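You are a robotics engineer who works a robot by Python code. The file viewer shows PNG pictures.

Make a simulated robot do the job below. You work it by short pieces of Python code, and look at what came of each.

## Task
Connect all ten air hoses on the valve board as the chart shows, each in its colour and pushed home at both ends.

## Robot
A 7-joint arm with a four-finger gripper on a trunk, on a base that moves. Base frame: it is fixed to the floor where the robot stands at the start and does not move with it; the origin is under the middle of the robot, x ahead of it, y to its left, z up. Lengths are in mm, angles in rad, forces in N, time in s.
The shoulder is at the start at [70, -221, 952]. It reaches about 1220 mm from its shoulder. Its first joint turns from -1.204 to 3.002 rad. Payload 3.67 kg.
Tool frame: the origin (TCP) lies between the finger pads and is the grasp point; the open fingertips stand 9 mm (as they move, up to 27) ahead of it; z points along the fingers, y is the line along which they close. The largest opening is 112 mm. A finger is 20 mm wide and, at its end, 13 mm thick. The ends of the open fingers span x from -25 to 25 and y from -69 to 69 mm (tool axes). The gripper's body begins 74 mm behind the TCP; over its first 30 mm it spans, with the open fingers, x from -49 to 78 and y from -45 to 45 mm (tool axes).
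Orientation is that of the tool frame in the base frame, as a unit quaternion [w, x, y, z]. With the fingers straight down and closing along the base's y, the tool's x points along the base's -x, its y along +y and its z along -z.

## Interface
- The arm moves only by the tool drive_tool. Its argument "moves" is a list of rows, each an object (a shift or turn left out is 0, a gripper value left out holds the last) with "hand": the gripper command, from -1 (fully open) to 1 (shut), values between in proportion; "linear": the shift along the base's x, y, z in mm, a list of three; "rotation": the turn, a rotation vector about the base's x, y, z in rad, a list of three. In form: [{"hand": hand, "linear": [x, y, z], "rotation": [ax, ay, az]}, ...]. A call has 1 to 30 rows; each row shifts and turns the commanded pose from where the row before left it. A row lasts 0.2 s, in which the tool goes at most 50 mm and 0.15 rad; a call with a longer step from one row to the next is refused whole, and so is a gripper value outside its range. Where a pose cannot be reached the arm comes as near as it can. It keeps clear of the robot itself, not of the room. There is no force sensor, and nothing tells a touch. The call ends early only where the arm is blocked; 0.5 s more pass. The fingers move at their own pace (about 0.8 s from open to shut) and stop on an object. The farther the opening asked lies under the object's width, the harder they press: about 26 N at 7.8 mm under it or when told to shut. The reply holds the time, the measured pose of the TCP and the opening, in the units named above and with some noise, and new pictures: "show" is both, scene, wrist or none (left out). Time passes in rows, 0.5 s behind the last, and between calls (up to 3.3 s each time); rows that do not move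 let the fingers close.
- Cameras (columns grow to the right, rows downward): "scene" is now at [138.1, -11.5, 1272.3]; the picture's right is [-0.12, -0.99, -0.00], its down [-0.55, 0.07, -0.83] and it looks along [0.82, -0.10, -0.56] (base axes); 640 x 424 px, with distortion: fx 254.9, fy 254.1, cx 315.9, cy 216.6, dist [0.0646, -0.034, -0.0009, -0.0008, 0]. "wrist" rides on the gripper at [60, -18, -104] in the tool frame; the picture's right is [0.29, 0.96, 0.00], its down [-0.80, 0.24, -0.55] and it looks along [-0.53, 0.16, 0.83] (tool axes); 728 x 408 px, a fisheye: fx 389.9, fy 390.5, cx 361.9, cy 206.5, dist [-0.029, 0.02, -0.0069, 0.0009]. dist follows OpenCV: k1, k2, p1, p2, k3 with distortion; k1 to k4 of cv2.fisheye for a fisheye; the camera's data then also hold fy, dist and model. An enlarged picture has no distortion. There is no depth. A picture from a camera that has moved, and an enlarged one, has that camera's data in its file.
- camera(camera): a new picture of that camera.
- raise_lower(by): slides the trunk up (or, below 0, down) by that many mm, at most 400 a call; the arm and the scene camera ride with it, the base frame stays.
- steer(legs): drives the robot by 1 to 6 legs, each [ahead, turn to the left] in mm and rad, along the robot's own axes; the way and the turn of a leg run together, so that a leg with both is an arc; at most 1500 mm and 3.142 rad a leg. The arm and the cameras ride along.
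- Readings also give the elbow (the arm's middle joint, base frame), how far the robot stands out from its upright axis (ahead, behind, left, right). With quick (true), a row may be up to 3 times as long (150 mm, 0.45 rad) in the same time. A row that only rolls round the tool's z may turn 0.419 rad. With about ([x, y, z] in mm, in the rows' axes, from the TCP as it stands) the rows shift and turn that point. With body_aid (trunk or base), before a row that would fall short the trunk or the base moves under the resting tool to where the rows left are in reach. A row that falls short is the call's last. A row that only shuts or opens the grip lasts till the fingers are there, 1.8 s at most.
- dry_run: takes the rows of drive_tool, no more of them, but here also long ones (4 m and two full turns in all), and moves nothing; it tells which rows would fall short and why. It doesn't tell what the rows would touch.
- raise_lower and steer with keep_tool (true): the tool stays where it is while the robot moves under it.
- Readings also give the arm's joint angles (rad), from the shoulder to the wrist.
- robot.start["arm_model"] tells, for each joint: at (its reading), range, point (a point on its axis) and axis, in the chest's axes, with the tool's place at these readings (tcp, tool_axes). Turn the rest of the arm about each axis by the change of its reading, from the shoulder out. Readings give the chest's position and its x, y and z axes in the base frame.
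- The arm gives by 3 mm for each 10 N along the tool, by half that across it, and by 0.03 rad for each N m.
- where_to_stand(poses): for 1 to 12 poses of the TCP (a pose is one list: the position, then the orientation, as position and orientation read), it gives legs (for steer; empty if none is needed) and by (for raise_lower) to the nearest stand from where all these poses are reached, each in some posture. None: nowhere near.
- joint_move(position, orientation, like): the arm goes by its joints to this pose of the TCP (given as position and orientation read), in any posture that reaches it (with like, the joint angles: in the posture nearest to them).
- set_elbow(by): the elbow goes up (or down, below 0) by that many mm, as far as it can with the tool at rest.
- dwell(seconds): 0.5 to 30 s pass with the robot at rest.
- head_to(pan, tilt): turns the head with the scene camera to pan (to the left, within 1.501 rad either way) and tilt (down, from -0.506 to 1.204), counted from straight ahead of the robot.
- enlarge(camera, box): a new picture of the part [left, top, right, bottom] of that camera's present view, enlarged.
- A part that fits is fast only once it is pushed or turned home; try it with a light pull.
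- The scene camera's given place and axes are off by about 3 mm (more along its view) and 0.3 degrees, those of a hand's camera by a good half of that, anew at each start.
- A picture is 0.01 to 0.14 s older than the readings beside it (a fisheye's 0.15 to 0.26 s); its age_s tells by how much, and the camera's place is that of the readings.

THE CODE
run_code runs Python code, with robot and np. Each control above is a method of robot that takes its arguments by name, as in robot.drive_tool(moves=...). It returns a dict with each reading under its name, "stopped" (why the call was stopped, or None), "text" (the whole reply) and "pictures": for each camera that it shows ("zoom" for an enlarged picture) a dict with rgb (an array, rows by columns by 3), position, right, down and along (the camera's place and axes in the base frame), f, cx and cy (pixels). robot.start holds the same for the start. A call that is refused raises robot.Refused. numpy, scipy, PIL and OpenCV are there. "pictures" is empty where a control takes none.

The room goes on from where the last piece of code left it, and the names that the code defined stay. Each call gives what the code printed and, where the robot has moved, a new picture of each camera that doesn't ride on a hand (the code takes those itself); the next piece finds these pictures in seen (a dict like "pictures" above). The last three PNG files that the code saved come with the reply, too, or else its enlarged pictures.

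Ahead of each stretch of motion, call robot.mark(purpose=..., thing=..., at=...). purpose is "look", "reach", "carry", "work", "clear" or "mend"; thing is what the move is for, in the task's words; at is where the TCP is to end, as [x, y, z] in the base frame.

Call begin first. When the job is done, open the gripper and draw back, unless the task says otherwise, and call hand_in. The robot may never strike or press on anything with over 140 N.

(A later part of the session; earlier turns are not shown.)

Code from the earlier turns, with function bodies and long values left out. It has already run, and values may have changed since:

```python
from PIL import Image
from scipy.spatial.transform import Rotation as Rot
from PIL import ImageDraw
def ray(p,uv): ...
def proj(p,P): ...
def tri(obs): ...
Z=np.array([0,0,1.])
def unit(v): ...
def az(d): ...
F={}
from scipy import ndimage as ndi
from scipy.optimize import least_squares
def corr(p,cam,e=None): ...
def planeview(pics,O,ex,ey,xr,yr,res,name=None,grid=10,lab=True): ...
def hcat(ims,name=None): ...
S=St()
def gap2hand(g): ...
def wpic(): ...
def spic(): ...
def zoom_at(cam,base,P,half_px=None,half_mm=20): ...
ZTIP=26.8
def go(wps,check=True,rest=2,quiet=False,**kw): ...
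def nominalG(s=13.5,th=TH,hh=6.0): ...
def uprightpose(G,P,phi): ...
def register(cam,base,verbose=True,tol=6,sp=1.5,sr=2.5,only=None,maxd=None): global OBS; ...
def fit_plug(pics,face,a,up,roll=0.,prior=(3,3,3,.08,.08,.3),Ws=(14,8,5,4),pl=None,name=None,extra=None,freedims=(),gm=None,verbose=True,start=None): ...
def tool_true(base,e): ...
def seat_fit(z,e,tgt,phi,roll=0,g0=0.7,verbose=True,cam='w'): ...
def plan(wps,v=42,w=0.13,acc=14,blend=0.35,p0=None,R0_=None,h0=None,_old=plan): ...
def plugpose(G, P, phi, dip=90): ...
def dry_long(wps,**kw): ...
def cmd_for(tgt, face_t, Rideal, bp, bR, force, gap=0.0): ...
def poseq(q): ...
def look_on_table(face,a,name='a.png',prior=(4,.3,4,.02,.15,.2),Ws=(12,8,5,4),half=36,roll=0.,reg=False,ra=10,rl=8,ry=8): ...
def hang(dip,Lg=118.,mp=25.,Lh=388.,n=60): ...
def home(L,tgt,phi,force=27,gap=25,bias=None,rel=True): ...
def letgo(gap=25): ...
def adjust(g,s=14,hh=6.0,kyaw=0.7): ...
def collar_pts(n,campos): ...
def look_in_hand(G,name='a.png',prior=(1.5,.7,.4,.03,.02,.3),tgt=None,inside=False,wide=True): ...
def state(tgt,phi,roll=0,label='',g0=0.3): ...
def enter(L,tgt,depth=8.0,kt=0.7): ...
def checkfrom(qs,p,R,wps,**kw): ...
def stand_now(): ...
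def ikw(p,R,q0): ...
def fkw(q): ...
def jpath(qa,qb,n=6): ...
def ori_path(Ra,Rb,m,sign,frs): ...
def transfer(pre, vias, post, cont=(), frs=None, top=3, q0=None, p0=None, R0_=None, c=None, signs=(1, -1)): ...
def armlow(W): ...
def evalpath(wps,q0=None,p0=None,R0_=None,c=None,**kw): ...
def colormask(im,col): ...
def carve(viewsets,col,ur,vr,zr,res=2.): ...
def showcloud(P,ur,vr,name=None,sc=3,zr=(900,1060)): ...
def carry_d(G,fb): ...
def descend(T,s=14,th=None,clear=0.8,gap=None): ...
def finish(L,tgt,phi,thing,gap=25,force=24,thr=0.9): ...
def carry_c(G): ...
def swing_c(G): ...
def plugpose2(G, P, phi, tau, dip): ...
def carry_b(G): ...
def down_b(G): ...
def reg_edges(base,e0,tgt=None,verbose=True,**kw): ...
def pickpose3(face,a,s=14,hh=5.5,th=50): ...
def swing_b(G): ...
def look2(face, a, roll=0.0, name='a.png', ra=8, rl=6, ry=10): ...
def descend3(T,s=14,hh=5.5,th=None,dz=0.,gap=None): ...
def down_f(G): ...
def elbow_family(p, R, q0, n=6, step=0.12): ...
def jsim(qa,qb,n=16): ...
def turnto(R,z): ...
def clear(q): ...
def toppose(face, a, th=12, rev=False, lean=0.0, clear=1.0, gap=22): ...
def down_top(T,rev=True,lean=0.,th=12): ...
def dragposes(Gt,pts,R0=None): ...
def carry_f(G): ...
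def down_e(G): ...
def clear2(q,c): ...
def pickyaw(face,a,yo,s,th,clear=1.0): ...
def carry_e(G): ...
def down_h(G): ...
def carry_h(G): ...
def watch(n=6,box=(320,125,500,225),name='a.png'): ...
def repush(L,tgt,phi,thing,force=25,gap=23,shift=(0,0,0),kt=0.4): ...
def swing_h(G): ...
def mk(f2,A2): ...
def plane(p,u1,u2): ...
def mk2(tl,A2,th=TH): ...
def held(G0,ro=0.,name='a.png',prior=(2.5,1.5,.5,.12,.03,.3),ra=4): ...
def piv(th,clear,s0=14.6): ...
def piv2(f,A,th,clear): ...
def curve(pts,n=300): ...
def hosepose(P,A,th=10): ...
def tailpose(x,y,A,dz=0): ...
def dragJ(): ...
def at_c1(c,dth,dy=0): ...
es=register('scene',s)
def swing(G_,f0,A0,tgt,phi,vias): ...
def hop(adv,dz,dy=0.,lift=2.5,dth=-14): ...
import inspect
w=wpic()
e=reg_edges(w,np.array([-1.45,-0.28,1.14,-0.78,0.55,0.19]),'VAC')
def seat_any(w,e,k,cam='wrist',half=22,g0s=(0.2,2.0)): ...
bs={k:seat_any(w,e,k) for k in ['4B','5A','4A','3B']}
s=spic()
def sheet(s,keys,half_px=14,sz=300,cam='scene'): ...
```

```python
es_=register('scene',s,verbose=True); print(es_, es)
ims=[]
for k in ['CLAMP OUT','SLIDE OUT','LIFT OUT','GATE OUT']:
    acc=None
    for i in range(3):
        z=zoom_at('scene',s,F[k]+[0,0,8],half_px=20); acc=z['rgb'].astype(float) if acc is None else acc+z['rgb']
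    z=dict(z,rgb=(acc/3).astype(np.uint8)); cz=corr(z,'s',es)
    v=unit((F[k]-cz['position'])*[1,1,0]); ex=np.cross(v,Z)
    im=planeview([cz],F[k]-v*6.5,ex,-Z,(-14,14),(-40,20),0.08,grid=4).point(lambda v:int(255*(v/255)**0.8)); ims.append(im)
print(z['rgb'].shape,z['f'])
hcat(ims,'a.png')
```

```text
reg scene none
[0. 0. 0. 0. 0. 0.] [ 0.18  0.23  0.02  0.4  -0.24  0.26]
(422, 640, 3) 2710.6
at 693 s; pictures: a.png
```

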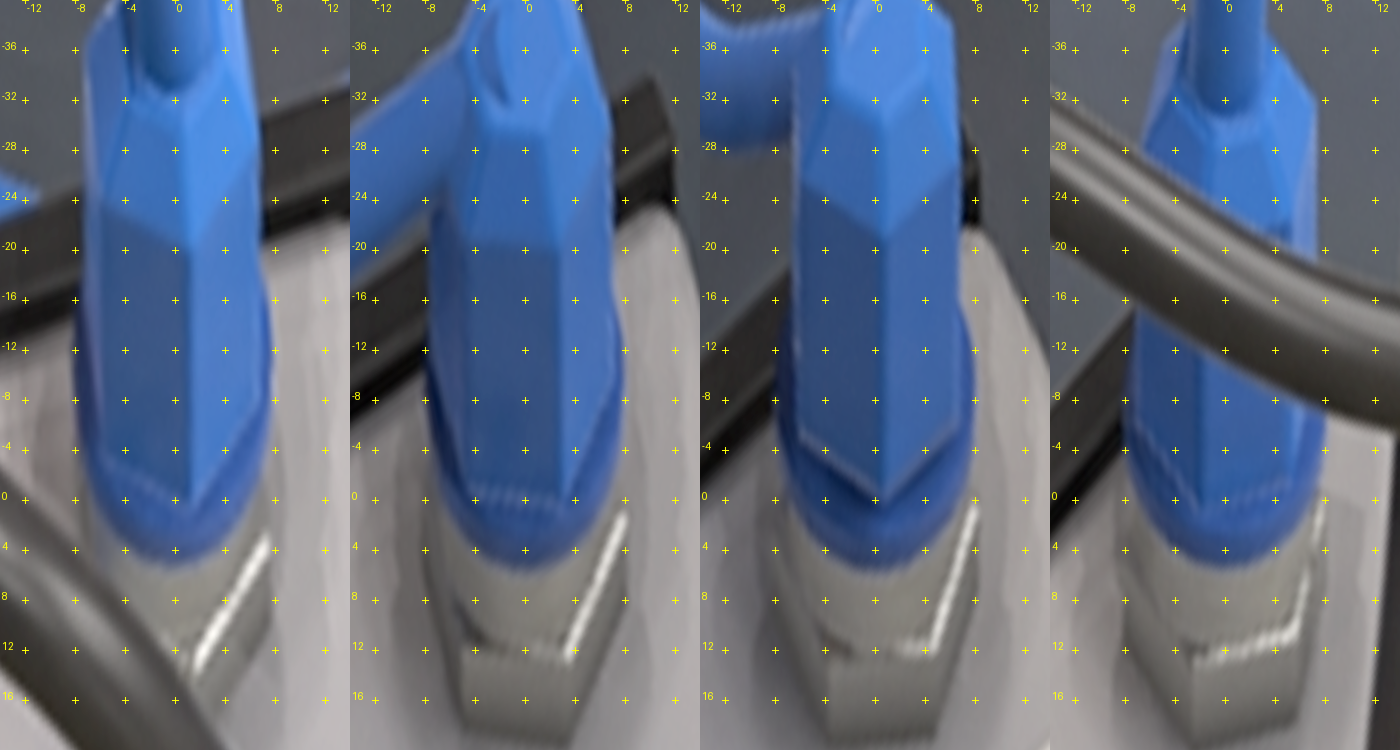

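```python
Gm=nominalG(12.5,52,6.0); print(ZTIP,Gm)
for phi in [300,315,330,345,360,375]:
  for th in [52,62]:
    Gm=nominalG(11 if th==52 else 9,th,6.0)
    pE,RE=uprightpose(Gm,F['4B']+[0,0,1.4],phi)
    pre=[(S.p+az(278)*25+[0,0,22],S.R),(S.p+az(278)*45+[0,0,90],S.R)]
    mid=lambda t:Rot.from_rotvec(Rot.from_matrix(RE@S.R.T).as_rotvec()*t).as_matrix()@S.R
    wps=pre+[(np.array([800,-10,1130.]),mid(.2)),(np.array([870,80,1160.]),mid(.6)),(pE+az(phi)*35+[0,0,150],RE),(pE+az(phi)*30+[0,0,40],RE),(pE,RE)]
    c,qs,info=evalpath(wps); print(phi,th,round(c),info,qs[-1])
```

```text
26.8 {'face': array([-12.58,   0.  ,  32.96]), 'a': array([0.62, 0.  , 0.79])}
300 52 57 {'rows': 16, 'miss': 0.1, 'chart': 3, 'low': 183, 'mar': 0.33, 'dq': 0.17, 'elbow': [693, -188, 1388]} [1.93 0.96 0.67 1.73 2.52 0.97 1.3 ]
300 62 27 {'rows': 16, 'miss': 0.1, 'chart': 39, 'low': 102, 'mar': 0.39, 'dq': 0.16, 'elbow': [692, -184, 1407]} [1.99 0.95 0.65 1.81 2.31 0.91 1.5 ]
315 52 43 {'rows': 16, 'miss': 0.1, 'chart': 20, 'low': 78, 'mar': 0.31, 'dq': 0.18, 'elbow': [725, -156, 1389]} [1.9  0.88 0.69 1.65 2.52 1.12 1.11]
315 62 19 {'rows': 16, 'miss': 0.1, 'chart': 54, 'low': 102, 'mar': 0.39, 'dq': 0.17, 'elbow': [717, -159, 1408]} [1.96 0.88 0.67 1.75 2.33 1.03 1.27]
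330 52 24 {'rows': 17, 'miss': 0.1, 'chart': 45, 'low': 78, 'mar': 0.33, 'dq': 0.19, 'elbow': [752, -123, 1389]} [1.87 0.8  0.71 1.59 2.48 1.25 0.94]
330 62 20 {'rows': 17, 'miss': 0.1, 'chart': 65, 'low': 102, 'mar': 0.39, 'dq': 0.18, 'elbow': [740, -132, 1410]} [1.94 0.82 0.69 1.7  2.31 1.14 1.06]
345 52 22 {'rows': 18, 'miss': 0.1, 'chart': 59, 'low': 103, 'mar': 0.37, 'dq': 0.17, 'elbow': [775, -90, 1390]} [1.85 0.72 0.72 1.55 2.41 1.36 0.77]
345 62 21 {'rows': 18, 'miss': 0.1, 'chart': 73, 'low': 102, 'mar': 0.39, 'dq': 0.16, 'elbow': [759, -106, 1411]} [1.92 0.76 0.71 1.66 2.27 1.23 0.87]
360 52 23 {'rows': 19, 'miss': 0.1, 'chart': 63, 'low': 129, 'mar': 0.38, 'dq': 0.15, 'elbow': [793, -61, 1391]} [1.84 0.66 0.74 1.54 2.33 1.44 0.62]
360 62 22 {'rows': 19, 'miss': 0.1, 'chart': 75, 'low': 128, 'mar': 0.38, 'dq': 0.14, 'elbow': [775, -82, 1412]} [1.91 0.7  0.72 1.65 2.2  1.3  0.7 ]
375 52 24 {'rows': 20, 'miss': 0.1, 'chart': 65, 'low': 130, 'mar': 0.33, 'dq': 0.14, 'elbow': [806, -35, 1393]} [1.84 0.6  0.75 1.55 2.22 1.5  0.47]
375 62 24 {'rows': 20, 'miss': 0.1, 'chart': 76, 'low': 128, 'mar': 0.38, 'dq': 0.14, 'elbow': [787, -62, 1414]} [1.9  0.66 0.74 1.66 2.12 1.35 0.53]
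at 693 s; pictures: none, as the robot has not moved
```

```python
s=spic()
zA=robot.enlarge(camera='scene',box=[365,175,485,295])['pictures']['zoom']
print(zA['rgb'].shape,zA['f'],zA['position'])
im=Image.fromarray(zA['rgb']).resize((zA['rgb'].shape[1]*2,zA['rgb'].shape[0]*2),Image.LANCZOS); d=ImageDraw.Draw(im)
for x in range(0,zA['rgb'].shape[1],50):
    for y in range(0,zA['rgb'].shape[0],50):
        d.line([2*x-4,2*y,2*x+4,2*y],fill=(255,0,255)); d.line([2*x,2*y-4,2*x,2*y+4],fill=(255,0,255))
    d.text((2*x+2,2),str(x),fill=(255,255,0))
for y in range(0,zA['rgb'].shape[0],50): d.text((2,2*y+2),str(y),fill=(255,255,0))
im.save('a.png')
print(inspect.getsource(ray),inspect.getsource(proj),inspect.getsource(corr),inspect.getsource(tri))
```

```text
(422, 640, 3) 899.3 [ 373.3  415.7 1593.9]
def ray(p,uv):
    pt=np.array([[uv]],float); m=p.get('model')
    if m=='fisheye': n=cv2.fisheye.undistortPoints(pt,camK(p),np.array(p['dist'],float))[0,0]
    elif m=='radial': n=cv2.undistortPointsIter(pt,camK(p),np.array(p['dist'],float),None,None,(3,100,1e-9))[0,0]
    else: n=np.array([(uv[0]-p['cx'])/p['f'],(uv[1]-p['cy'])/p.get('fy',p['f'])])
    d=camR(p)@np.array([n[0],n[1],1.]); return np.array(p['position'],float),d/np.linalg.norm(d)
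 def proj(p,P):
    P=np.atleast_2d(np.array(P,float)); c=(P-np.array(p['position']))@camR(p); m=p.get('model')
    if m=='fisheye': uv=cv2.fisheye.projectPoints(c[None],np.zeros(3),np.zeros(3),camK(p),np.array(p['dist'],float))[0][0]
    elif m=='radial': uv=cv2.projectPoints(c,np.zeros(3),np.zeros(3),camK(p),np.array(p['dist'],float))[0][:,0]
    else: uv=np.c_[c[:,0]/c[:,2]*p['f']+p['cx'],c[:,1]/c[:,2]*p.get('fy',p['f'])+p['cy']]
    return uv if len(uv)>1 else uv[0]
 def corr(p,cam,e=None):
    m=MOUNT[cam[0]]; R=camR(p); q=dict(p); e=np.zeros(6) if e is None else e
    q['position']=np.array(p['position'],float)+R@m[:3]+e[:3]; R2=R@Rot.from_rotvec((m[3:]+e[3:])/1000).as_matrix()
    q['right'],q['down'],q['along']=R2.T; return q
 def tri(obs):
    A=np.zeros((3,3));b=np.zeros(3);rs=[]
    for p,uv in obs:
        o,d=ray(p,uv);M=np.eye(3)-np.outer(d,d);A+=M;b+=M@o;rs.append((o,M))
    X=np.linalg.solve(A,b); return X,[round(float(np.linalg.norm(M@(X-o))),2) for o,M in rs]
at 693 s; pictures: a.png
```

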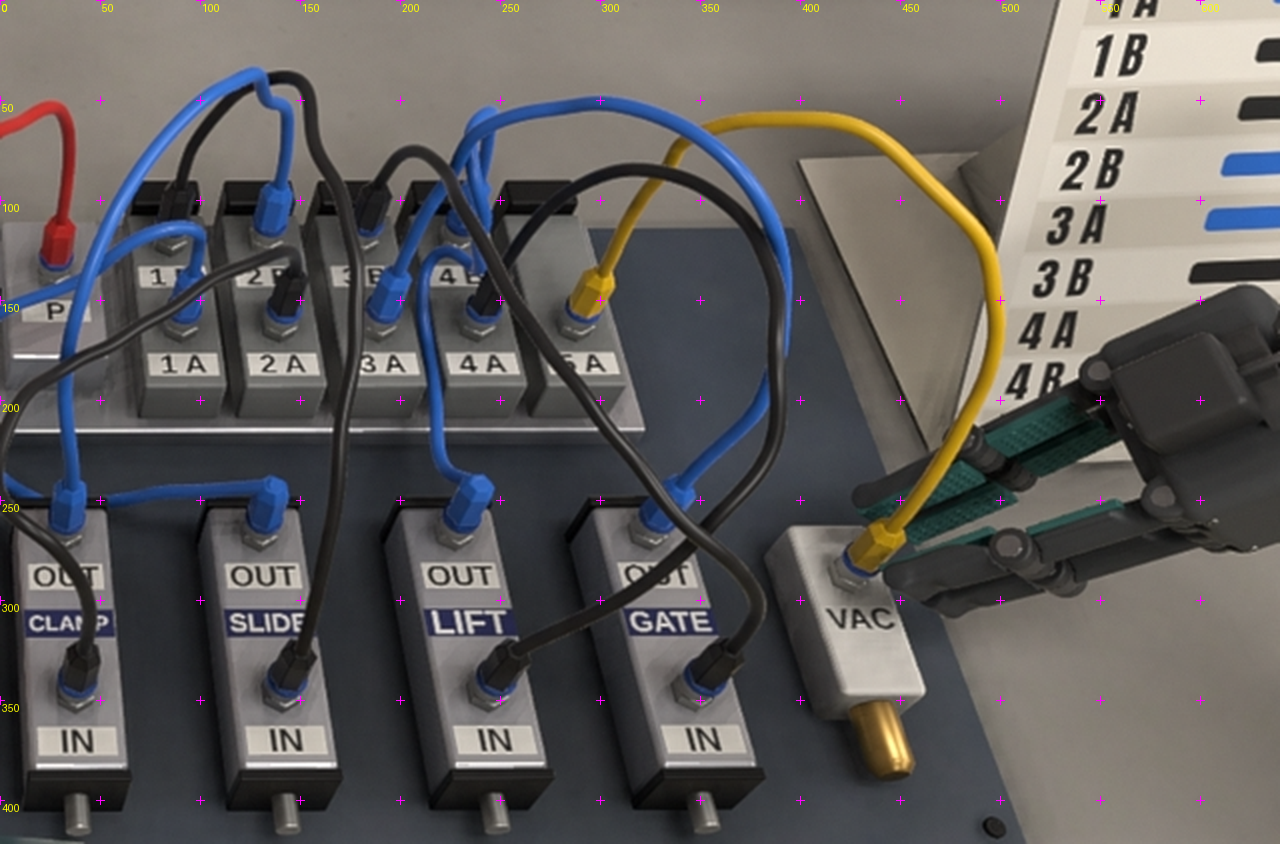

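```python
TR={'Y':('5A','VAC',[(303,135),(318,108),(333,82),(345,68),(365,61),(400,58),(428,62),(450,78),(475,103),(493,127),(498,160),(493,195),(477,222),(460,248),(447,266)]),
'3A':('3A','GATE OUT',[(199,136),(212,110),(227,83),(238,66),(262,56),(298,51),(325,56),(352,69),(375,92),(389,118),(393,145),(390,180),(380,203),(360,222),(343,241)]),
'4A':('4A','LIFT IN',[(249,138),(262,117),(282,96),(305,86),(330,86),(355,96),(378,116),(388,145),(389,185),(386,220),(372,247),(350,270),(320,294),(290,311),(259,326)]),
'3B':('3B','GATE IN',[(188,94),(197,80),(208,74),(222,84),(238,112),(262,155),(295,200),(325,238),(350,268),(372,288),(380,303),(376,316),(366,327)]),
'1B':('1B','SLIDE IN',[(89,93),(97,70),(115,49),(138,38),(152,45),(158,70),(172,100),(177,135),(176,175),(171,220),(166,265),(158,300),(150,327)]),
'4B':('4B','LIFT OUT',[(236,95),(243,75),(246,60),(241,57),(236,70),(240,100),(242,120),(238,133),(228,126),(217,128),(211,145),(214,175),(218,205),(219,228),(230,240),(238,243)])}
cA=corr(zA,'s',es)
tl=[]
for x0 in range(375,480,45):
    for y0 in range(180,280,30):
        tl.append(corr(robot.enlarge(camera='scene',box=[x0,y0,x0+64,y0+42])['pictures']['zoom'],'s',es))
def width_at(uv0,uv1):
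    o,d0=ray(cA,uv0); _,d1=ray(cA,uv1); dm=unit(d0+d1); t=unit(d1-d0); n=np.cross(dm,t); out=[]
    P=o+dm*750
    best=max(tl,key=lambda p:min(proj(p,P)[0],640-proj(p,P)[0],proj(p,P)[1],420-proj(p,P)[1]))
    im=np.array(planeview([best],P,n,t,(-9,9),(-4,4),0.1,grid=0)).astype(float)
    gx=np.linalg.norm(ndi.gaussian_filter(np.gradient(im,axis=1),(8,1.5,0)),axis=2); ws=[]
    for r in (15,40,65):
        g=gx[r]; sc=[(g[i]*g[j],i,j) for i in range(15,110) for j in range(i+50,min(i+76,178))]; _,i,j=max(sc); ws.append((j-i)*0.1)
    return np.median(ws),np.ptp(ws),o,dm
for k in ['Y','3A','4A','3B','1B']:
    pts=TR[k][2]; print(k)
    for a_,b_ in zip(pts[:-1],pts[1:]):
        w_,sp,o,dm=width_at(a_,b_); print('  ',a_,round(w_,1),round(sp,1),np.round(o+dm*750*6/w_))
```

```text
Y
   (303, 135) 5.4 0.5 [869. 149. 981.]
   (318, 108) 5.2 0.0 [904. 129. 976.]
   (333, 82) 5.2 0.4 [916. 121. 990.]
   (345, 68) 5.3 2.3 [ 911.  116. 1011.]
   (365, 61) 5.7 0.0 [ 872.  119. 1061.]
   (400, 58) 5.7 0.1 [ 868.   99. 1068.]
   (428, 62) 5.7 0.0 [ 858.   82. 1070.]
   (450, 78) 5.7 0.1 [ 843.   67. 1066.]
   (475, 103) 5.7 0.1 [ 825.   52. 1060.]
   (493, 127) 5.5 0.0 [ 823.   30. 1031.]
   (498, 160) 5.3 0.1 [817.  13. 994.]
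   (493, 195) 5.3 0.1 [798.  18. 977.]
   (477, 222) 5.5 0.0 [767.  41. 983.]
   (460, 248) 5.4 0.0 [761.  42. 959.]
3A
   (199, 136) 5.6 0.6 [858. 238. 980.]
   (212, 110) 5.7 0.7 [ 866.  232. 1007.]
   (227, 83) 5.8 0.9 [ 870.  228. 1031.]
   (238, 66) 5.5 0.0 [ 905.  205. 1011.]
   (262, 56) 5.6 0.0 [ 897.  187. 1032.]
   (298, 51) 5.7 0.0 [ 885.  168. 1048.]
   (325, 56) 5.9 0.1 [ 859.  157. 1068.]
   (352, 69) 6.2 0.1 [ 823.  152. 1090.]
   (375, 92) 6.2 1.4 [ 807.  139. 1084.]
   (389, 118) 5.3 0.6 [862.  84. 986.]
   (393, 145) 7.2 0.1 [ 717.  169. 1135.]
   (390, 180) 6.0 1.9 [ 769.  122. 1030.]
   (380, 203) 5.3 0.1 [808.  93. 941.]
   (360, 222) 5.2 0.1 [804. 100. 915.]
4A
   (249, 138) 5.0 1.2 [909. 173. 915.]
   (262, 117) 5.4 0.3 [882. 179. 980.]
   (282, 96) 5.3 0.1 [901. 160. 982.]
   (305, 86) 5.4 0.0 [ 892.  147. 1002.]
   (330, 86) 5.5 0.1 [ 876.  133. 1016.]
   (355, 96) 5.7 0.0 [ 846.  125. 1034.]
   (378, 116) 6.0 0.1 [ 806.  128. 1055.]
   (388, 145) 5.9 1.4 [ 792.  117. 1032.]
   (389, 185) 5.8 0.3 [ 775.  110. 1006.]
   (386, 220) 5.7 0.1 [762. 109. 981.]
   (372, 247) 5.6 0.0 [754. 115. 955.]
   (350, 270) 5.9 1.5 [720. 146. 972.]
   (320, 294) 5.2 0.2 [753. 132. 871.]
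   (290, 311) 5.1 0.1 [749. 150. 843.]
3B
   (188, 94) 5.0 0.0 [944. 232. 925.]
   (197, 80) 5.2 0.5 [928. 231. 959.]
   (208, 74) 5.3 0.1 [916. 224. 972.]
   (222, 84) 5.6 0.8 [873. 221. 998.]
   (238, 112) 6.4 0.4 [ 788.  229. 1060.]
   (262, 155) 5.9 0.2 [ 793.  190. 1001.]
   (295, 200) 5.7 0.2 [778. 157. 969.]
   (325, 238) 5.1 0.1 [797. 103. 887.]
   (350, 268) 5.4 0.1 [754. 103. 923.]
   (372, 288) 5.6 0.1 [727. 103. 945.]
   (380, 303) 5.5 0.6 [723.  96. 928.]
   (376, 316) 5.0 1.3 [750.  69. 855.]
1B
   (89, 93) 6.8 0.0 [ 797.  349. 1093.]
   (97, 70) 6.8 0.0 [ 809.  341. 1105.]
   (115, 49) 6.8 0.0 [ 817.  328. 1114.]
   (138, 38) 6.5 1.8 [ 839.  311. 1095.]
   (152, 45) 5.8 0.1 [ 885.  289. 1028.]
   (158, 70) 5.9 0.1 [ 859.  281. 1024.]
   (172, 100) 6.0 0.5 [ 830.  273. 1019.]
   (177, 135) 5.4 0.1 [854. 253. 935.]
   (176, 175) 6.0 1.5 [777. 269. 982.]
   (171, 220) 5.8 0.2 [760. 265. 940.]
   (166, 265) 5.5 1.5 [751. 260. 887.]
   (158, 300) 7.2 2.0 [ 643.  300. 1044.]
at 693 s; pictures: 2851_zoom.png, 2852_zoom.png, 2853_zoom.png
```

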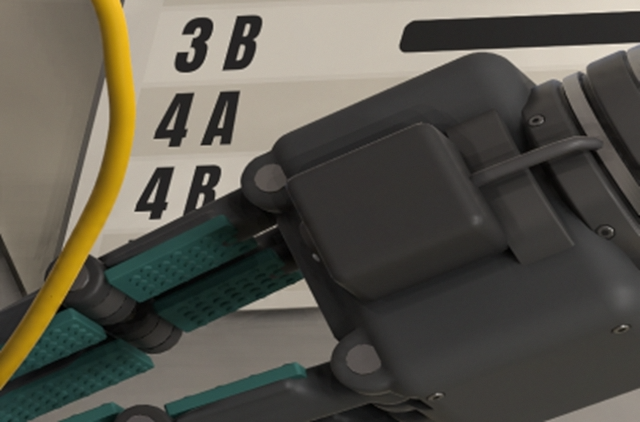

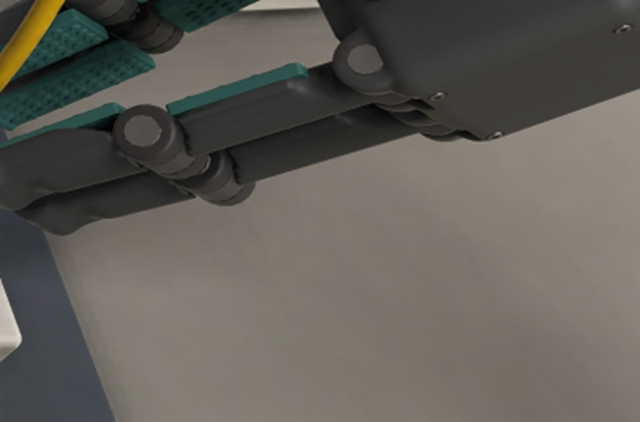

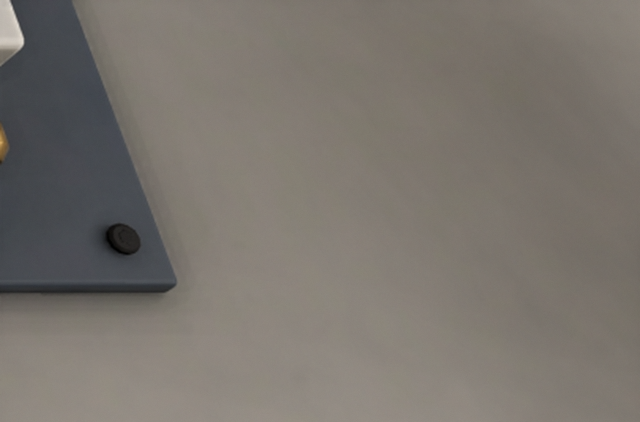

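```python
GB=nominalG(12,60,6.5); PH=342
pE,RE=uprightpose(GB,F['4B']+[0,0,1.4],PH)
Rs0=S.R.copy(); mid=lambda t:Rot.from_rotvec(Rot.from_matrix(RE@Rs0.T).as_rotvec()*t).as_matrix()@Rs0
w1=[(S.p+az(278)*28+[0,0,20],Rs0),(S.p+az(278)*48+[0,0,95],Rs0),(np.array([788,-35,1130.]),mid(.2)),(np.array([815,10,1170.]),mid(.4))]
w2=[(np.array([900,110,1160.]),mid(.8)),(pE+az(PH)*48+[0,0,140],RE),(pE+az(PH)*30+[0,0,32],RE)]
print(evalpath(w1+w2+[(pE,RE)])[2]); print(dry_long(w1+w2))
robot.mark(purpose='clear',thing='yellow hose 5A - VAC',at=w1[-1][0].tolist())
go(w1,v=36)
wv1=wpic(); Image.fromarray(wv1['rgb']).resize((1456,816),Image.LANCZOS).save('a.png')
```

```text
{'rows': 18, 'miss': 0.1, 'chart': 82, 'low': 100, 'mar': 0.37, 'dq': 0.17, 'elbow': [757, -112, 1404]}
(19, 1, 'every row is in reach')
t 695.8 pos [815.2, 10.8, 1172.8] err [0.2 0.8 2.8] [-4.16  2.3   3.68] gap 22.7 q [2.58 1.49 0.63 1.98 2.26 1.6  1.55] elbow [459.4, -317.4, 1339.8] chest z 1303.3
at 696 s; pictures: scene, a.png
```

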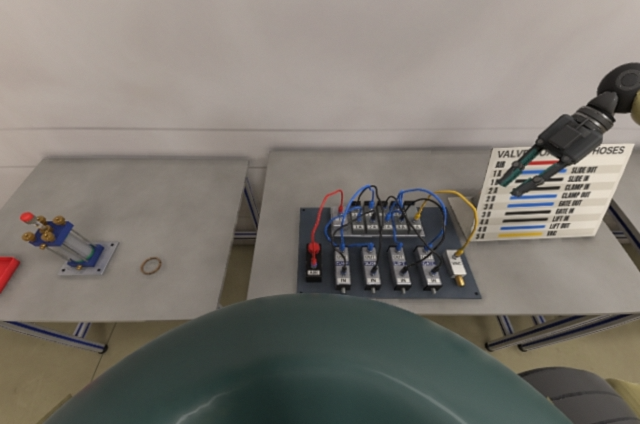

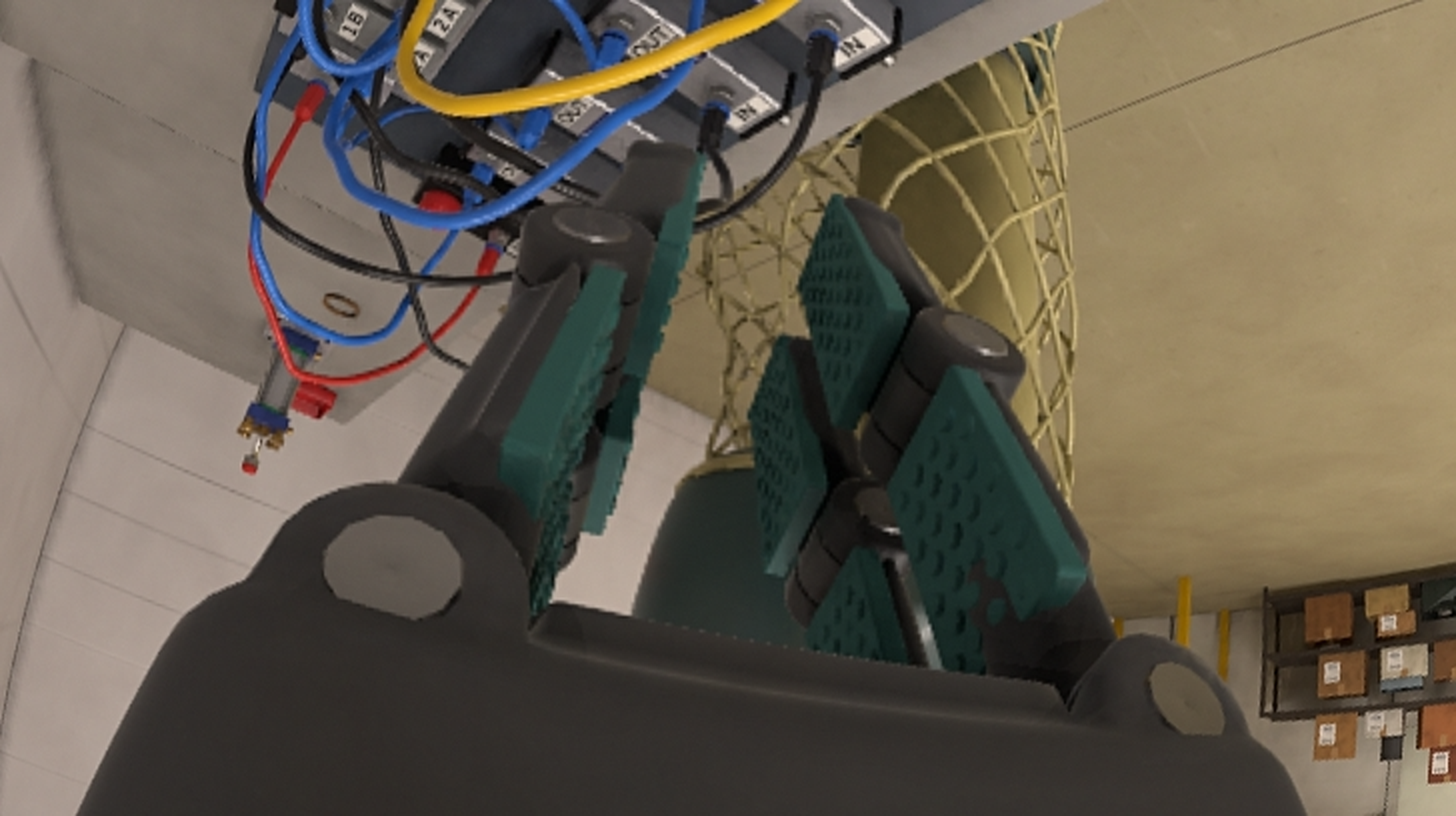

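```python
def gridim(z,sc=2,st=50,gam=0.75):
    im=Image.fromarray(z['rgb']).point(lambda v:int(255*(v/255)**gam)).resize((z['rgb'].shape[1]*sc,z['rgb'].shape[0]*sc),Image.LANCZOS); d=ImageDraw.Draw(im)
    for x in range(0,z['rgb'].shape[1],st):
        for y in range(0,z['rgb'].shape[0],st):
            d.line([sc*x-4,sc*y,sc*x+4,sc*y],fill=(255,0,255)); d.line([sc*x,sc*y-4,sc*x,sc*y+4],fill=(255,0,255))
        d.text((sc*x+2,2),str(x),fill=(255,255,0))
    for y in range(0,z['rgb'].shape[0],st): d.text((2,sc*y+2),str(y),fill=(255,255,0))
    return im
zW1=robot.enlarge(camera='wrist',box=[110,0,450,200])['pictures']['zoom']; print(zW1['rgb'].shape)
gridim(zW1).save('a.png')
zA=robot.enlarge(camera='scene',box=[365,175,485,295])['pictures']['zoom']; cA=corr(zA,'s',es)
gridim(zA).save('b.png')
```

```text
(728, 728, 3)
at 696 s; pictures: a.png, b.png
```

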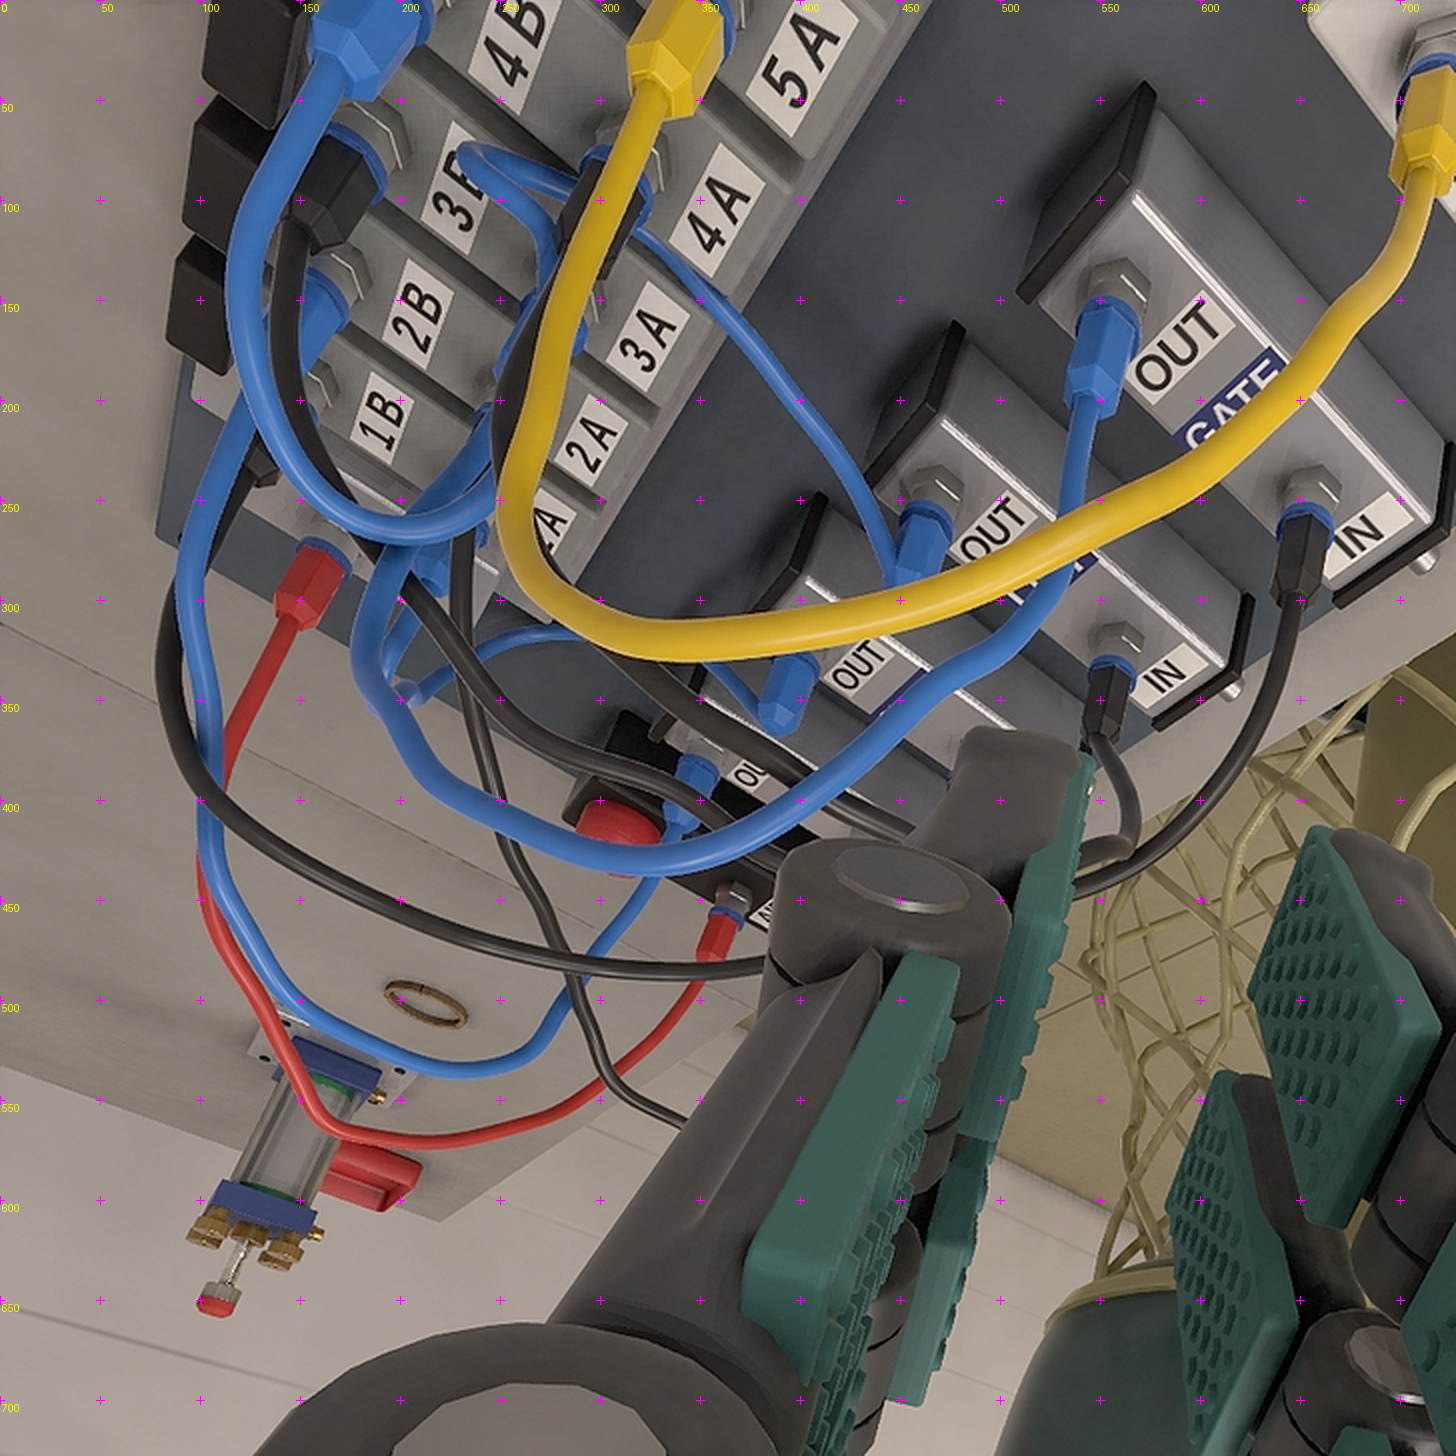

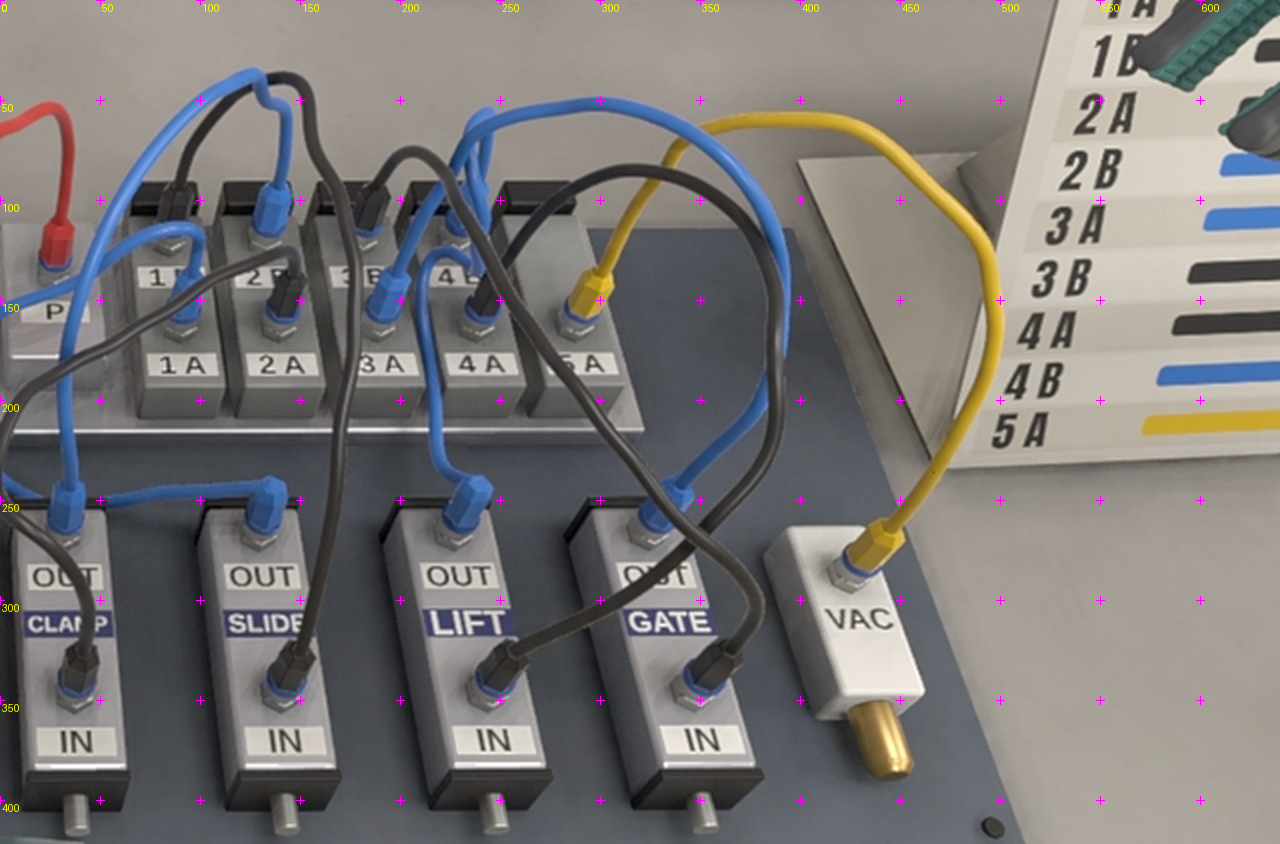

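```python
cW1=corr(zW1,'w')
TW={'Y':[(328,50),(305,100),(283,150),(266,200),(258,245),(263,280),(285,308),(335,320),(400,314),(470,297),(550,268),(610,232),(650,190),(675,155),(700,130),(712,85)],
'3A':[(215,245),(195,280),(183,320),(190,350),(210,385),(250,410),(320,429),(380,415),(430,378),(470,343),(505,320),(530,285),(537,240),(543,200)],
'4A':[(255,200),(255,240),(320,335),(370,372),(415,398),(455,418),(545,428),(565,420),(562,395),(550,368)],
'3B':[(148,112),(141,160),(152,210),(180,265),(210,305),(245,355),(290,383),(340,398),(385,432),(540,443),(575,428),(610,395),(637,350),(648,300)],
'1B':[(125,235),(95,280),(83,330),(92,380),(120,415),(180,452),(250,475),(320,485),(380,483)],
'4B':[(165,35),(135,85),(120,135),(127,195),(150,243),(200,265),(240,250),(273,130),(262,100),(232,78),(280,90),(325,120),(370,165),(415,225),(443,280)]}
from scipy.interpolate import CubicSpline
def pdist2poly(P,Q):
    A=Q[:-1];B=Q[1:];d=B-A;t=np.clip(((P[:,None]-A)*d).sum(2)/((d*d).sum(1)+1e-9),0,1); D=np.linalg.norm(P[:,None]-(A+t[...,None]*d),axis=2); return D.min(1)
def fithose(k,views,z0):
    a_,b_,pts=TR[k]; rays=[ray(cA,u) for u in pts]; o=rays[0][0]; D=np.array([r[1] for r in rays]); n=len(pts)
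    def cur(z):
        P=o+D*((z-o[2])/D[:,2])[:,None]; P[0]=F[a_]+[0,0,27]; P[-1]=F[b_]+[0,0,27]
        t=np.r_[0,np.cumsum(np.linalg.norm(np.diff(P,axis=0),axis=1))]; return P,CubicSpline(t,P)(np.linspace(0,t[-1],60)),t[-1]
    def res(z):
        P,C,Lg=cur(z); r=[pdist2poly(np.array(tw[k],float),proj(c,C))/3 for c,tw in views if k in tw]
        return np.concatenate(r+[np.diff(C,2,axis=0).ravel()/1.2])
    best=None
    for h in z0:
        zz=940+(h-940)*np.sin(np.linspace(0,np.pi,n))**0.8 if np.isscalar(h) else np.array(h,float)
        so=least_squares(res,np.nan_to_num(zz,nan=940),loss='soft_l1'); best=so if best is None or so.cost<best.cost else best
    P,C,Lg=cur(best.x); print(k,'len',round(Lg),'cost',round(best.cost,1),np.round(P).astype(int).tolist()); return C
HC={k:fithose(k,[(cW1,TW)],(1030,1070,1110)) for k in ['Y','3A','4A','3B','1B']}
HC['4B']=fithose('4B',[(cW1,TW)],([947,985,1020,1040,1030,990,950,930,930,930,935,935,935,935,938,939],))
im=Image.fromarray(zW1['rgb']); d=ImageDraw.Draw(im)
for k,C in HC.items():
    for q in proj(cW1,C): d.ellipse([q[0]-1.5,q[1]-1.5,q[0]+1.5,q[1]+1.5],fill=(255,0,255) if k in('3B','Y') else (0,255,0))
im.save('a.png')
```

```text
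Y len 380 cost 9.5 [[880, 144, 947], [876, 144, 991], [873, 146, 1030], [868, 145, 1053], [864, 136, 1068], [855, 117, 1083], [848, 100, 1089], [837, 85, 1085], [823, 66, 1076], [812, 50, 1064], [800, 38, 1040], [791, 27, 1006], [782, 29, 981], [773, 32, 954], [770, 34, 933]]
3A len 380 cost 7.7 [[869, 235, 947], [873, 231, 980], [875, 227, 1016], [872, 225, 1040], [867, 212, 1060], [857, 191, 1079], [846, 176, 1089], [831, 160, 1093], [815, 144, 1088], [805, 129, 1072], [797, 119, 1050], [784, 113, 1023], [778, 113, 1000], [778, 117, 971], [778, 121, 939]]
4A len 377 cost 5.1 [[875, 189, 947], [874, 187, 975], [871, 181, 1010], [863, 170, 1034], [850, 158, 1051], [832, 146, 1062], [809, 135, 1069], [784, 132, 1067], [758, 131, 1054], [737, 130, 1040], [723, 137, 1024], [712, 148, 1007], [702, 163, 984], [697, 179, 962], [695, 197, 939]]
3B len 380 cost 10.7 [[919, 241, 947], [912, 240, 973], [902, 236, 994], [872, 232, 1017], [828, 227, 1035], [788, 212, 1036], [746, 194, 1041], [723, 172, 1030], [709, 151, 1016], [703, 130, 999], [702, 118, 980], [702, 112, 958], [704, 112, 939]]
1B len 378 cost 5.4 [[909, 332, 947], [906, 331, 982], [900, 320, 1018], [889, 306, 1046], [868, 298, 1061], [839, 295, 1065], [812, 285, 1063], [786, 280, 1055], [759, 279, 1041], [732, 280, 1020], [710, 278, 991], [695, 279, 962], [685, 281, 939]]
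4B len 379 cost 23.3 [[924, 195, 947], [924, 198, 972], [919, 203, 997], [904, 213, 1017], [886, 220, 1020], [868, 213, 1003], [864, 206, 982], [881, 198, 941], [896, 203, 931], [901, 210, 920], [890, 213, 908], [862, 210, 900], [827, 209, 902], [799, 212, 908], [777, 209, 927], [768, 205, 939]]
at 696 s; pictures: a.png
```

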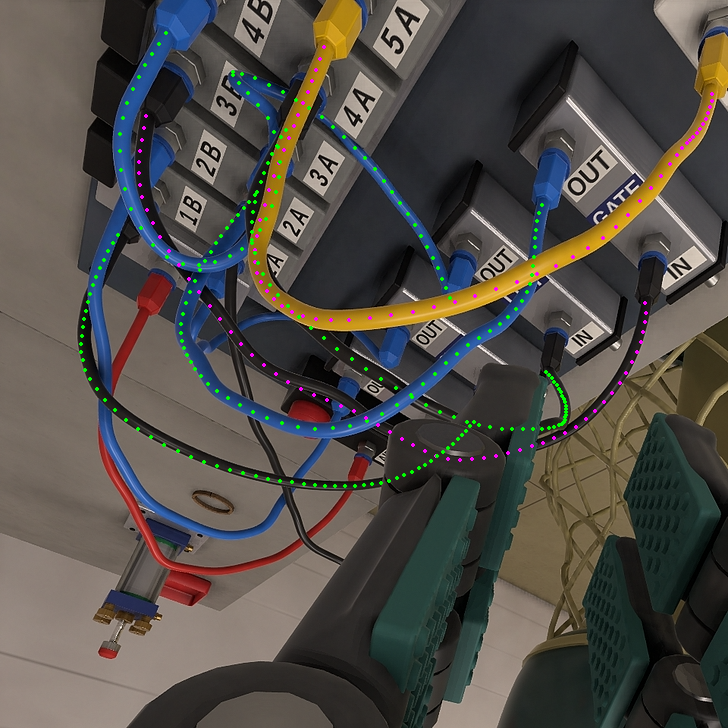

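```python
def boxes(gap):
    g=gap/2; B=[((-49,50),(-45,45),(-170,-74)),((49,85),(-42,6),(-130,-88)),((-45,45),(-45,45),(-290,-170))]
    for s_ in(1,-1):
        for zr,o_ in(((5,27),g+14),((-40,5),g+22),((-74,-40),45)): B.append(((-25,25),tuple(sorted((s_*g,s_*o_))),zr))
    return np.array(B,float)
def hclear(p,R,gap=23,skip=None,HC_=None):
    B=boxes(gap); out={}
    for k,C in (HC_ or HC).items():
        Q=(C-p)@R; d=np.maximum(B[None,:,:,0]-Q[:,None],Q[:,None]-B[None,:,:,1]); sd=np.linalg.norm(np.maximum(d,0),axis=2)+np.minimum(d.max(2),0)
        out[k]=round(float(sd.min()-3))
    return out
def pathclear(wps,gap=23,p0=None,R0_=None):
    rows,poses=plan(wps,p0=p0,R0_=R0_,v=15); o=[hclear(p,R,gap) for p,R in poses]; return {k:min(x[k] for x in o) for k in o[0]}
print(pathclear(w2+[(pE,RE)]))
res=[]
for phi in range(60,300,10):
    for th in (25,35,45,55,65,75,85):
        for mir in (0,1):
            Gx=nominalG(11,th,6.0); p,R=uprightpose(Gx,F['LIFT OUT']+[0,0,1.4],phi)
            if mir: R=R@np.diag([-1,-1,1.])
            c=hclear(p,R); c2=dict(c); c2.pop('4B'); res.append((min(c2.values()),phi,th,mir,c))
res.sort(key=lambda r:-r[0])
for r in res[:25]: print(r)
```

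```text
{'Y': 40, '3A': 57, '4A': 38, '3B': 21, '1B': 101, '4B': 9}
(34, 70, 25, 0, {'Y': 96, '3A': 37, '4A': 48, '3B': 49, '1B': 34, '4B': -9})
(22, 80, 25, 0, {'Y': 101, '3A': 47, '4A': 47, '3B': 59, '1B': 22, '4B': -10})
(18, 70, 35, 0, {'Y': 95, '3A': 37, '4A': 48, '3B': 34, '1B': 18, '4B': -9})
(17, 70, 25, 1, {'Y': 96, '3A': 37, '4A': 48, '3B': 29, '1B': 17, '4B': -9})
(16, 80, 25, 1, {'Y': 101, '3A': 47, '4A': 47, '3B': 41, '1B': 16, '4B': -10})
(9, 80, 35, 0, {'Y': 100, '3A': 48, '4A': 47, '3B': 43, '1B': 9, '4B': -10})
(9, 90, 25, 0, {'Y': 102, '3A': 59, '4A': 43, '3B': 69, '1B': 9, '4B': -8})
(9, 90, 25, 1, {'Y': 102, '3A': 59, '4A': 43, '3B': 52, '1B': 9, '4B': -8})
(8, 60, 25, 0, {'Y': 93, '3A': 25, '4A': 50, '3B': 37, '1B': 8, '4B': -8})
(8, 60, 25, 1, {'Y': 93, '3A': 25, '4A': 50, '3B': 16, '1B': 8, '4B': -8})
(0, 60, 35, 0, {'Y': 91, '3A': 25, '4A': 50, '3B': 22, '1B': 0, '4B': -10})
(-1, 90, 35, 0, {'Y': 102, '3A': 58, '4A': 42, '3B': 52, '1B': -1, '4B': -8})
(-3, 60, 35, 1, {'Y': 90, '3A': 25, '4A': 50, '3B': 3, '1B': -3, '4B': -10})
(-3, 70, 35, 1, {'Y': 95, '3A': 37, '4A': 48, '3B': 12, '1B': -3, '4B': -9})
(-3, 100, 25, 0, {'Y': 104, '3A': 70, '4A': 39, '3B': 78, '1B': -3, '4B': -8})
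(-3, 100, 25, 1, {'Y': 104, '3A': 70, '4A': 39, '3B': 62, '1B': -3, '4B': -8})
(-3, 160, 55, 0, {'Y': 119, '3A': 59, '4A': -2, '3B': 4, '1B': -3, '4B': 2})
(-3, 160, 55, 1, {'Y': 119, '3A': 59, '4A': -2, '3B': 3, '1B': -3, '4B': 2})
(-3, 190, 25, 0, {'Y': 107, '3A': 49, '4A': -3, '3B': 16, '1B': 38, '4B': 8})
(-3, 190, 25, 1, {'Y': 107, '3A': 49, '4A': -3, '3B': 15, '1B': 38, '4B': 8})
(-4, 160, 45, 0, {'Y': 119, '3A': 59, '4A': -4, '3B': 19, '1B': -4, '4B': 2})
(-4, 160, 45, 1, {'Y': 119, '3A': 59, '4A': -4, '3B': 18, '1B': -4, '4B': 2})
(-5, 80, 35, 1, {'Y': 100, '3A': 48, '4A': 47, '3B': 23, '1B': -5, '4B': -10})
(-6, 80, 45, 0, {'Y': 98, '3A': 48, '4A': 45, '3B': 27, '1B': -6, '4B': -7})
(-7, 160, 35, 0, {'Y': 119, '3A': 59, '4A': -7, '3B': 34, '1B': -4, '4B': 2})
at 696 s; pictures: none, as the robot has not moved
```

```python
robot.mark(purpose='mend',thing='blue hose 4B - LIFT OUT, plug at 4B',at=pE.tolist())
go(w2,v=38)
def look_seated(k,phi,roll,g0=1.4,name='a.png'):
    w=wpic(); e=register('wrist',w,verbose=False); e=reg_edges(w,e,k); tp,tR=tool_true(w,e); z=zoom_at('wrist',w,F[k]+[0,0,8],half_mm=30)
    gg=max([seat_fit(z,e,k,phi,roll,g0=g_,verbose=False) for g_ in(g0,0.0)],key=lambda g:g['inl'])
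    gg=seat_fit(z,e,k,phi,gg['roll'],g0=gg['face'][2]-F[k][2]); print('roll',np.degrees(gg['roll']),'tool-cmd',tp-S.p,Rot.from_matrix(tR@S.R.T).as_rotvec()*1000,'face in tool',tR.T@(gg['face']-tp))
    pv=planeview([corr(z,'w',e)],F[k]+az(phi)*6.5,az(phi-90),-Z,(-9,9),(-8,6),0.05,grid=2).point(lambda v:int(255*(v/255)**0.6))
    if name: hcat([pv]+S.fitims+[Image.fromarray(w['rgb'])],name)
    return dict(w=w,e=e,tp=tp,tR=tR,gg=gg)
K=look_seated('4B',PH,np.radians(30))
```

```text
t 698.7 pos [981.1, 177.0, 979.9] err [1.09 0.01 3.92] [-2.85 -3.25  3.03] gap 22.7 q [1.93 0.76 0.74 1.59 2.33 1.32 0.87] elbow [757.4, -108.3, 1415.5] chest z 1302.1
edges ['2B 28/34', '4A 21/28', '4B 19/23'] e [ 0.79 -1.29  0.   -0.56  0.88  1.52]
4B face-collar [0.15 0.34 1.51] tilt [-0.56 -0.53] inl 112
roll 35.116758714858534 tool-cmd [1.98 1.16 3.31] [-2.01 -2.16  3.4 ] face in tool [-23.25   1.08  80.11]
at 699 s; pictures: scene, a.png
```

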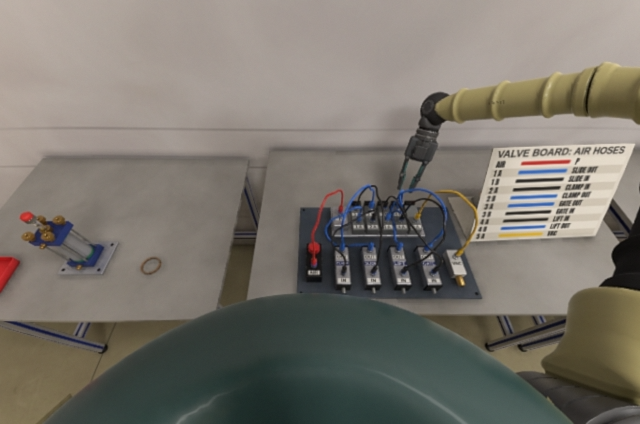

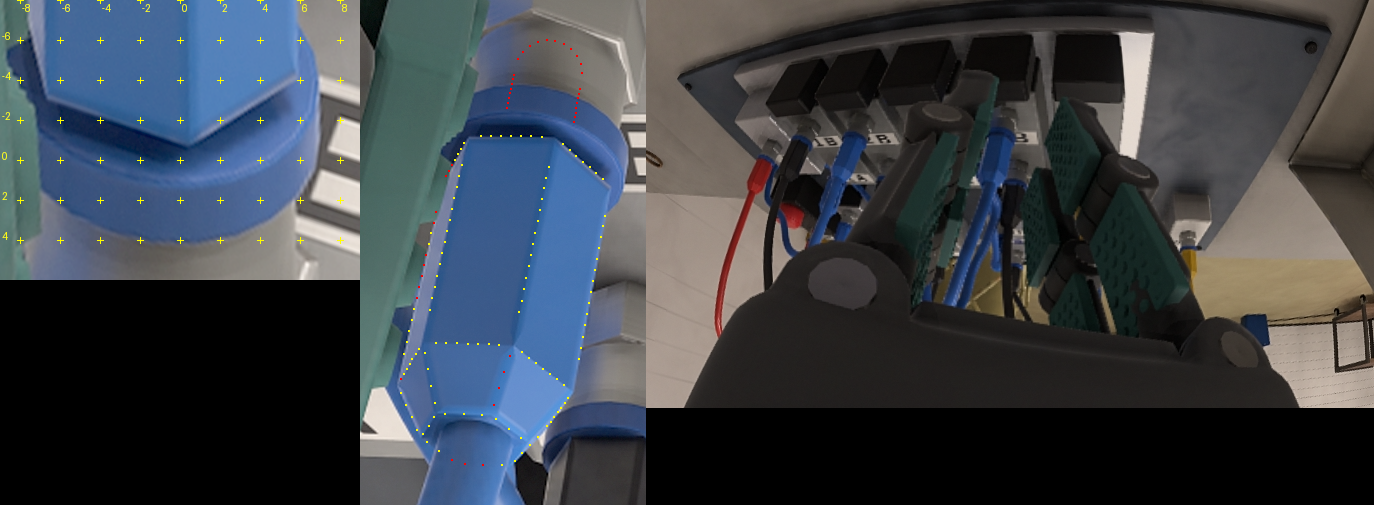

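```python
def wsheet(w,keys,half=14,sz=360,name='a.png'):
    ims=[]
    for k in keys:
        z=zoom_at('wrist',w,F[k]+[0,0,4],half_mm=half); cz=corr(z,'w'); v=unit(F[k]-cz['position']); ex=unit(np.cross(v,Z)); ey=np.cross(v,ex)
        im=planeview([cz],F[k]+[0,0,2],ex,ey,(-15,15),(-15,15),30/sz,grid=0).point(lambda v:int(255*(v/255)**0.55)); ImageDraw.Draw(im).text((5,5),k,fill=(255,255,0)); ims.append(im)
    hcat(ims,name)
wsheet(K['w'],['P','1B','2B','VAC'])
```

```text
at 699 s; pictures: a.png
```

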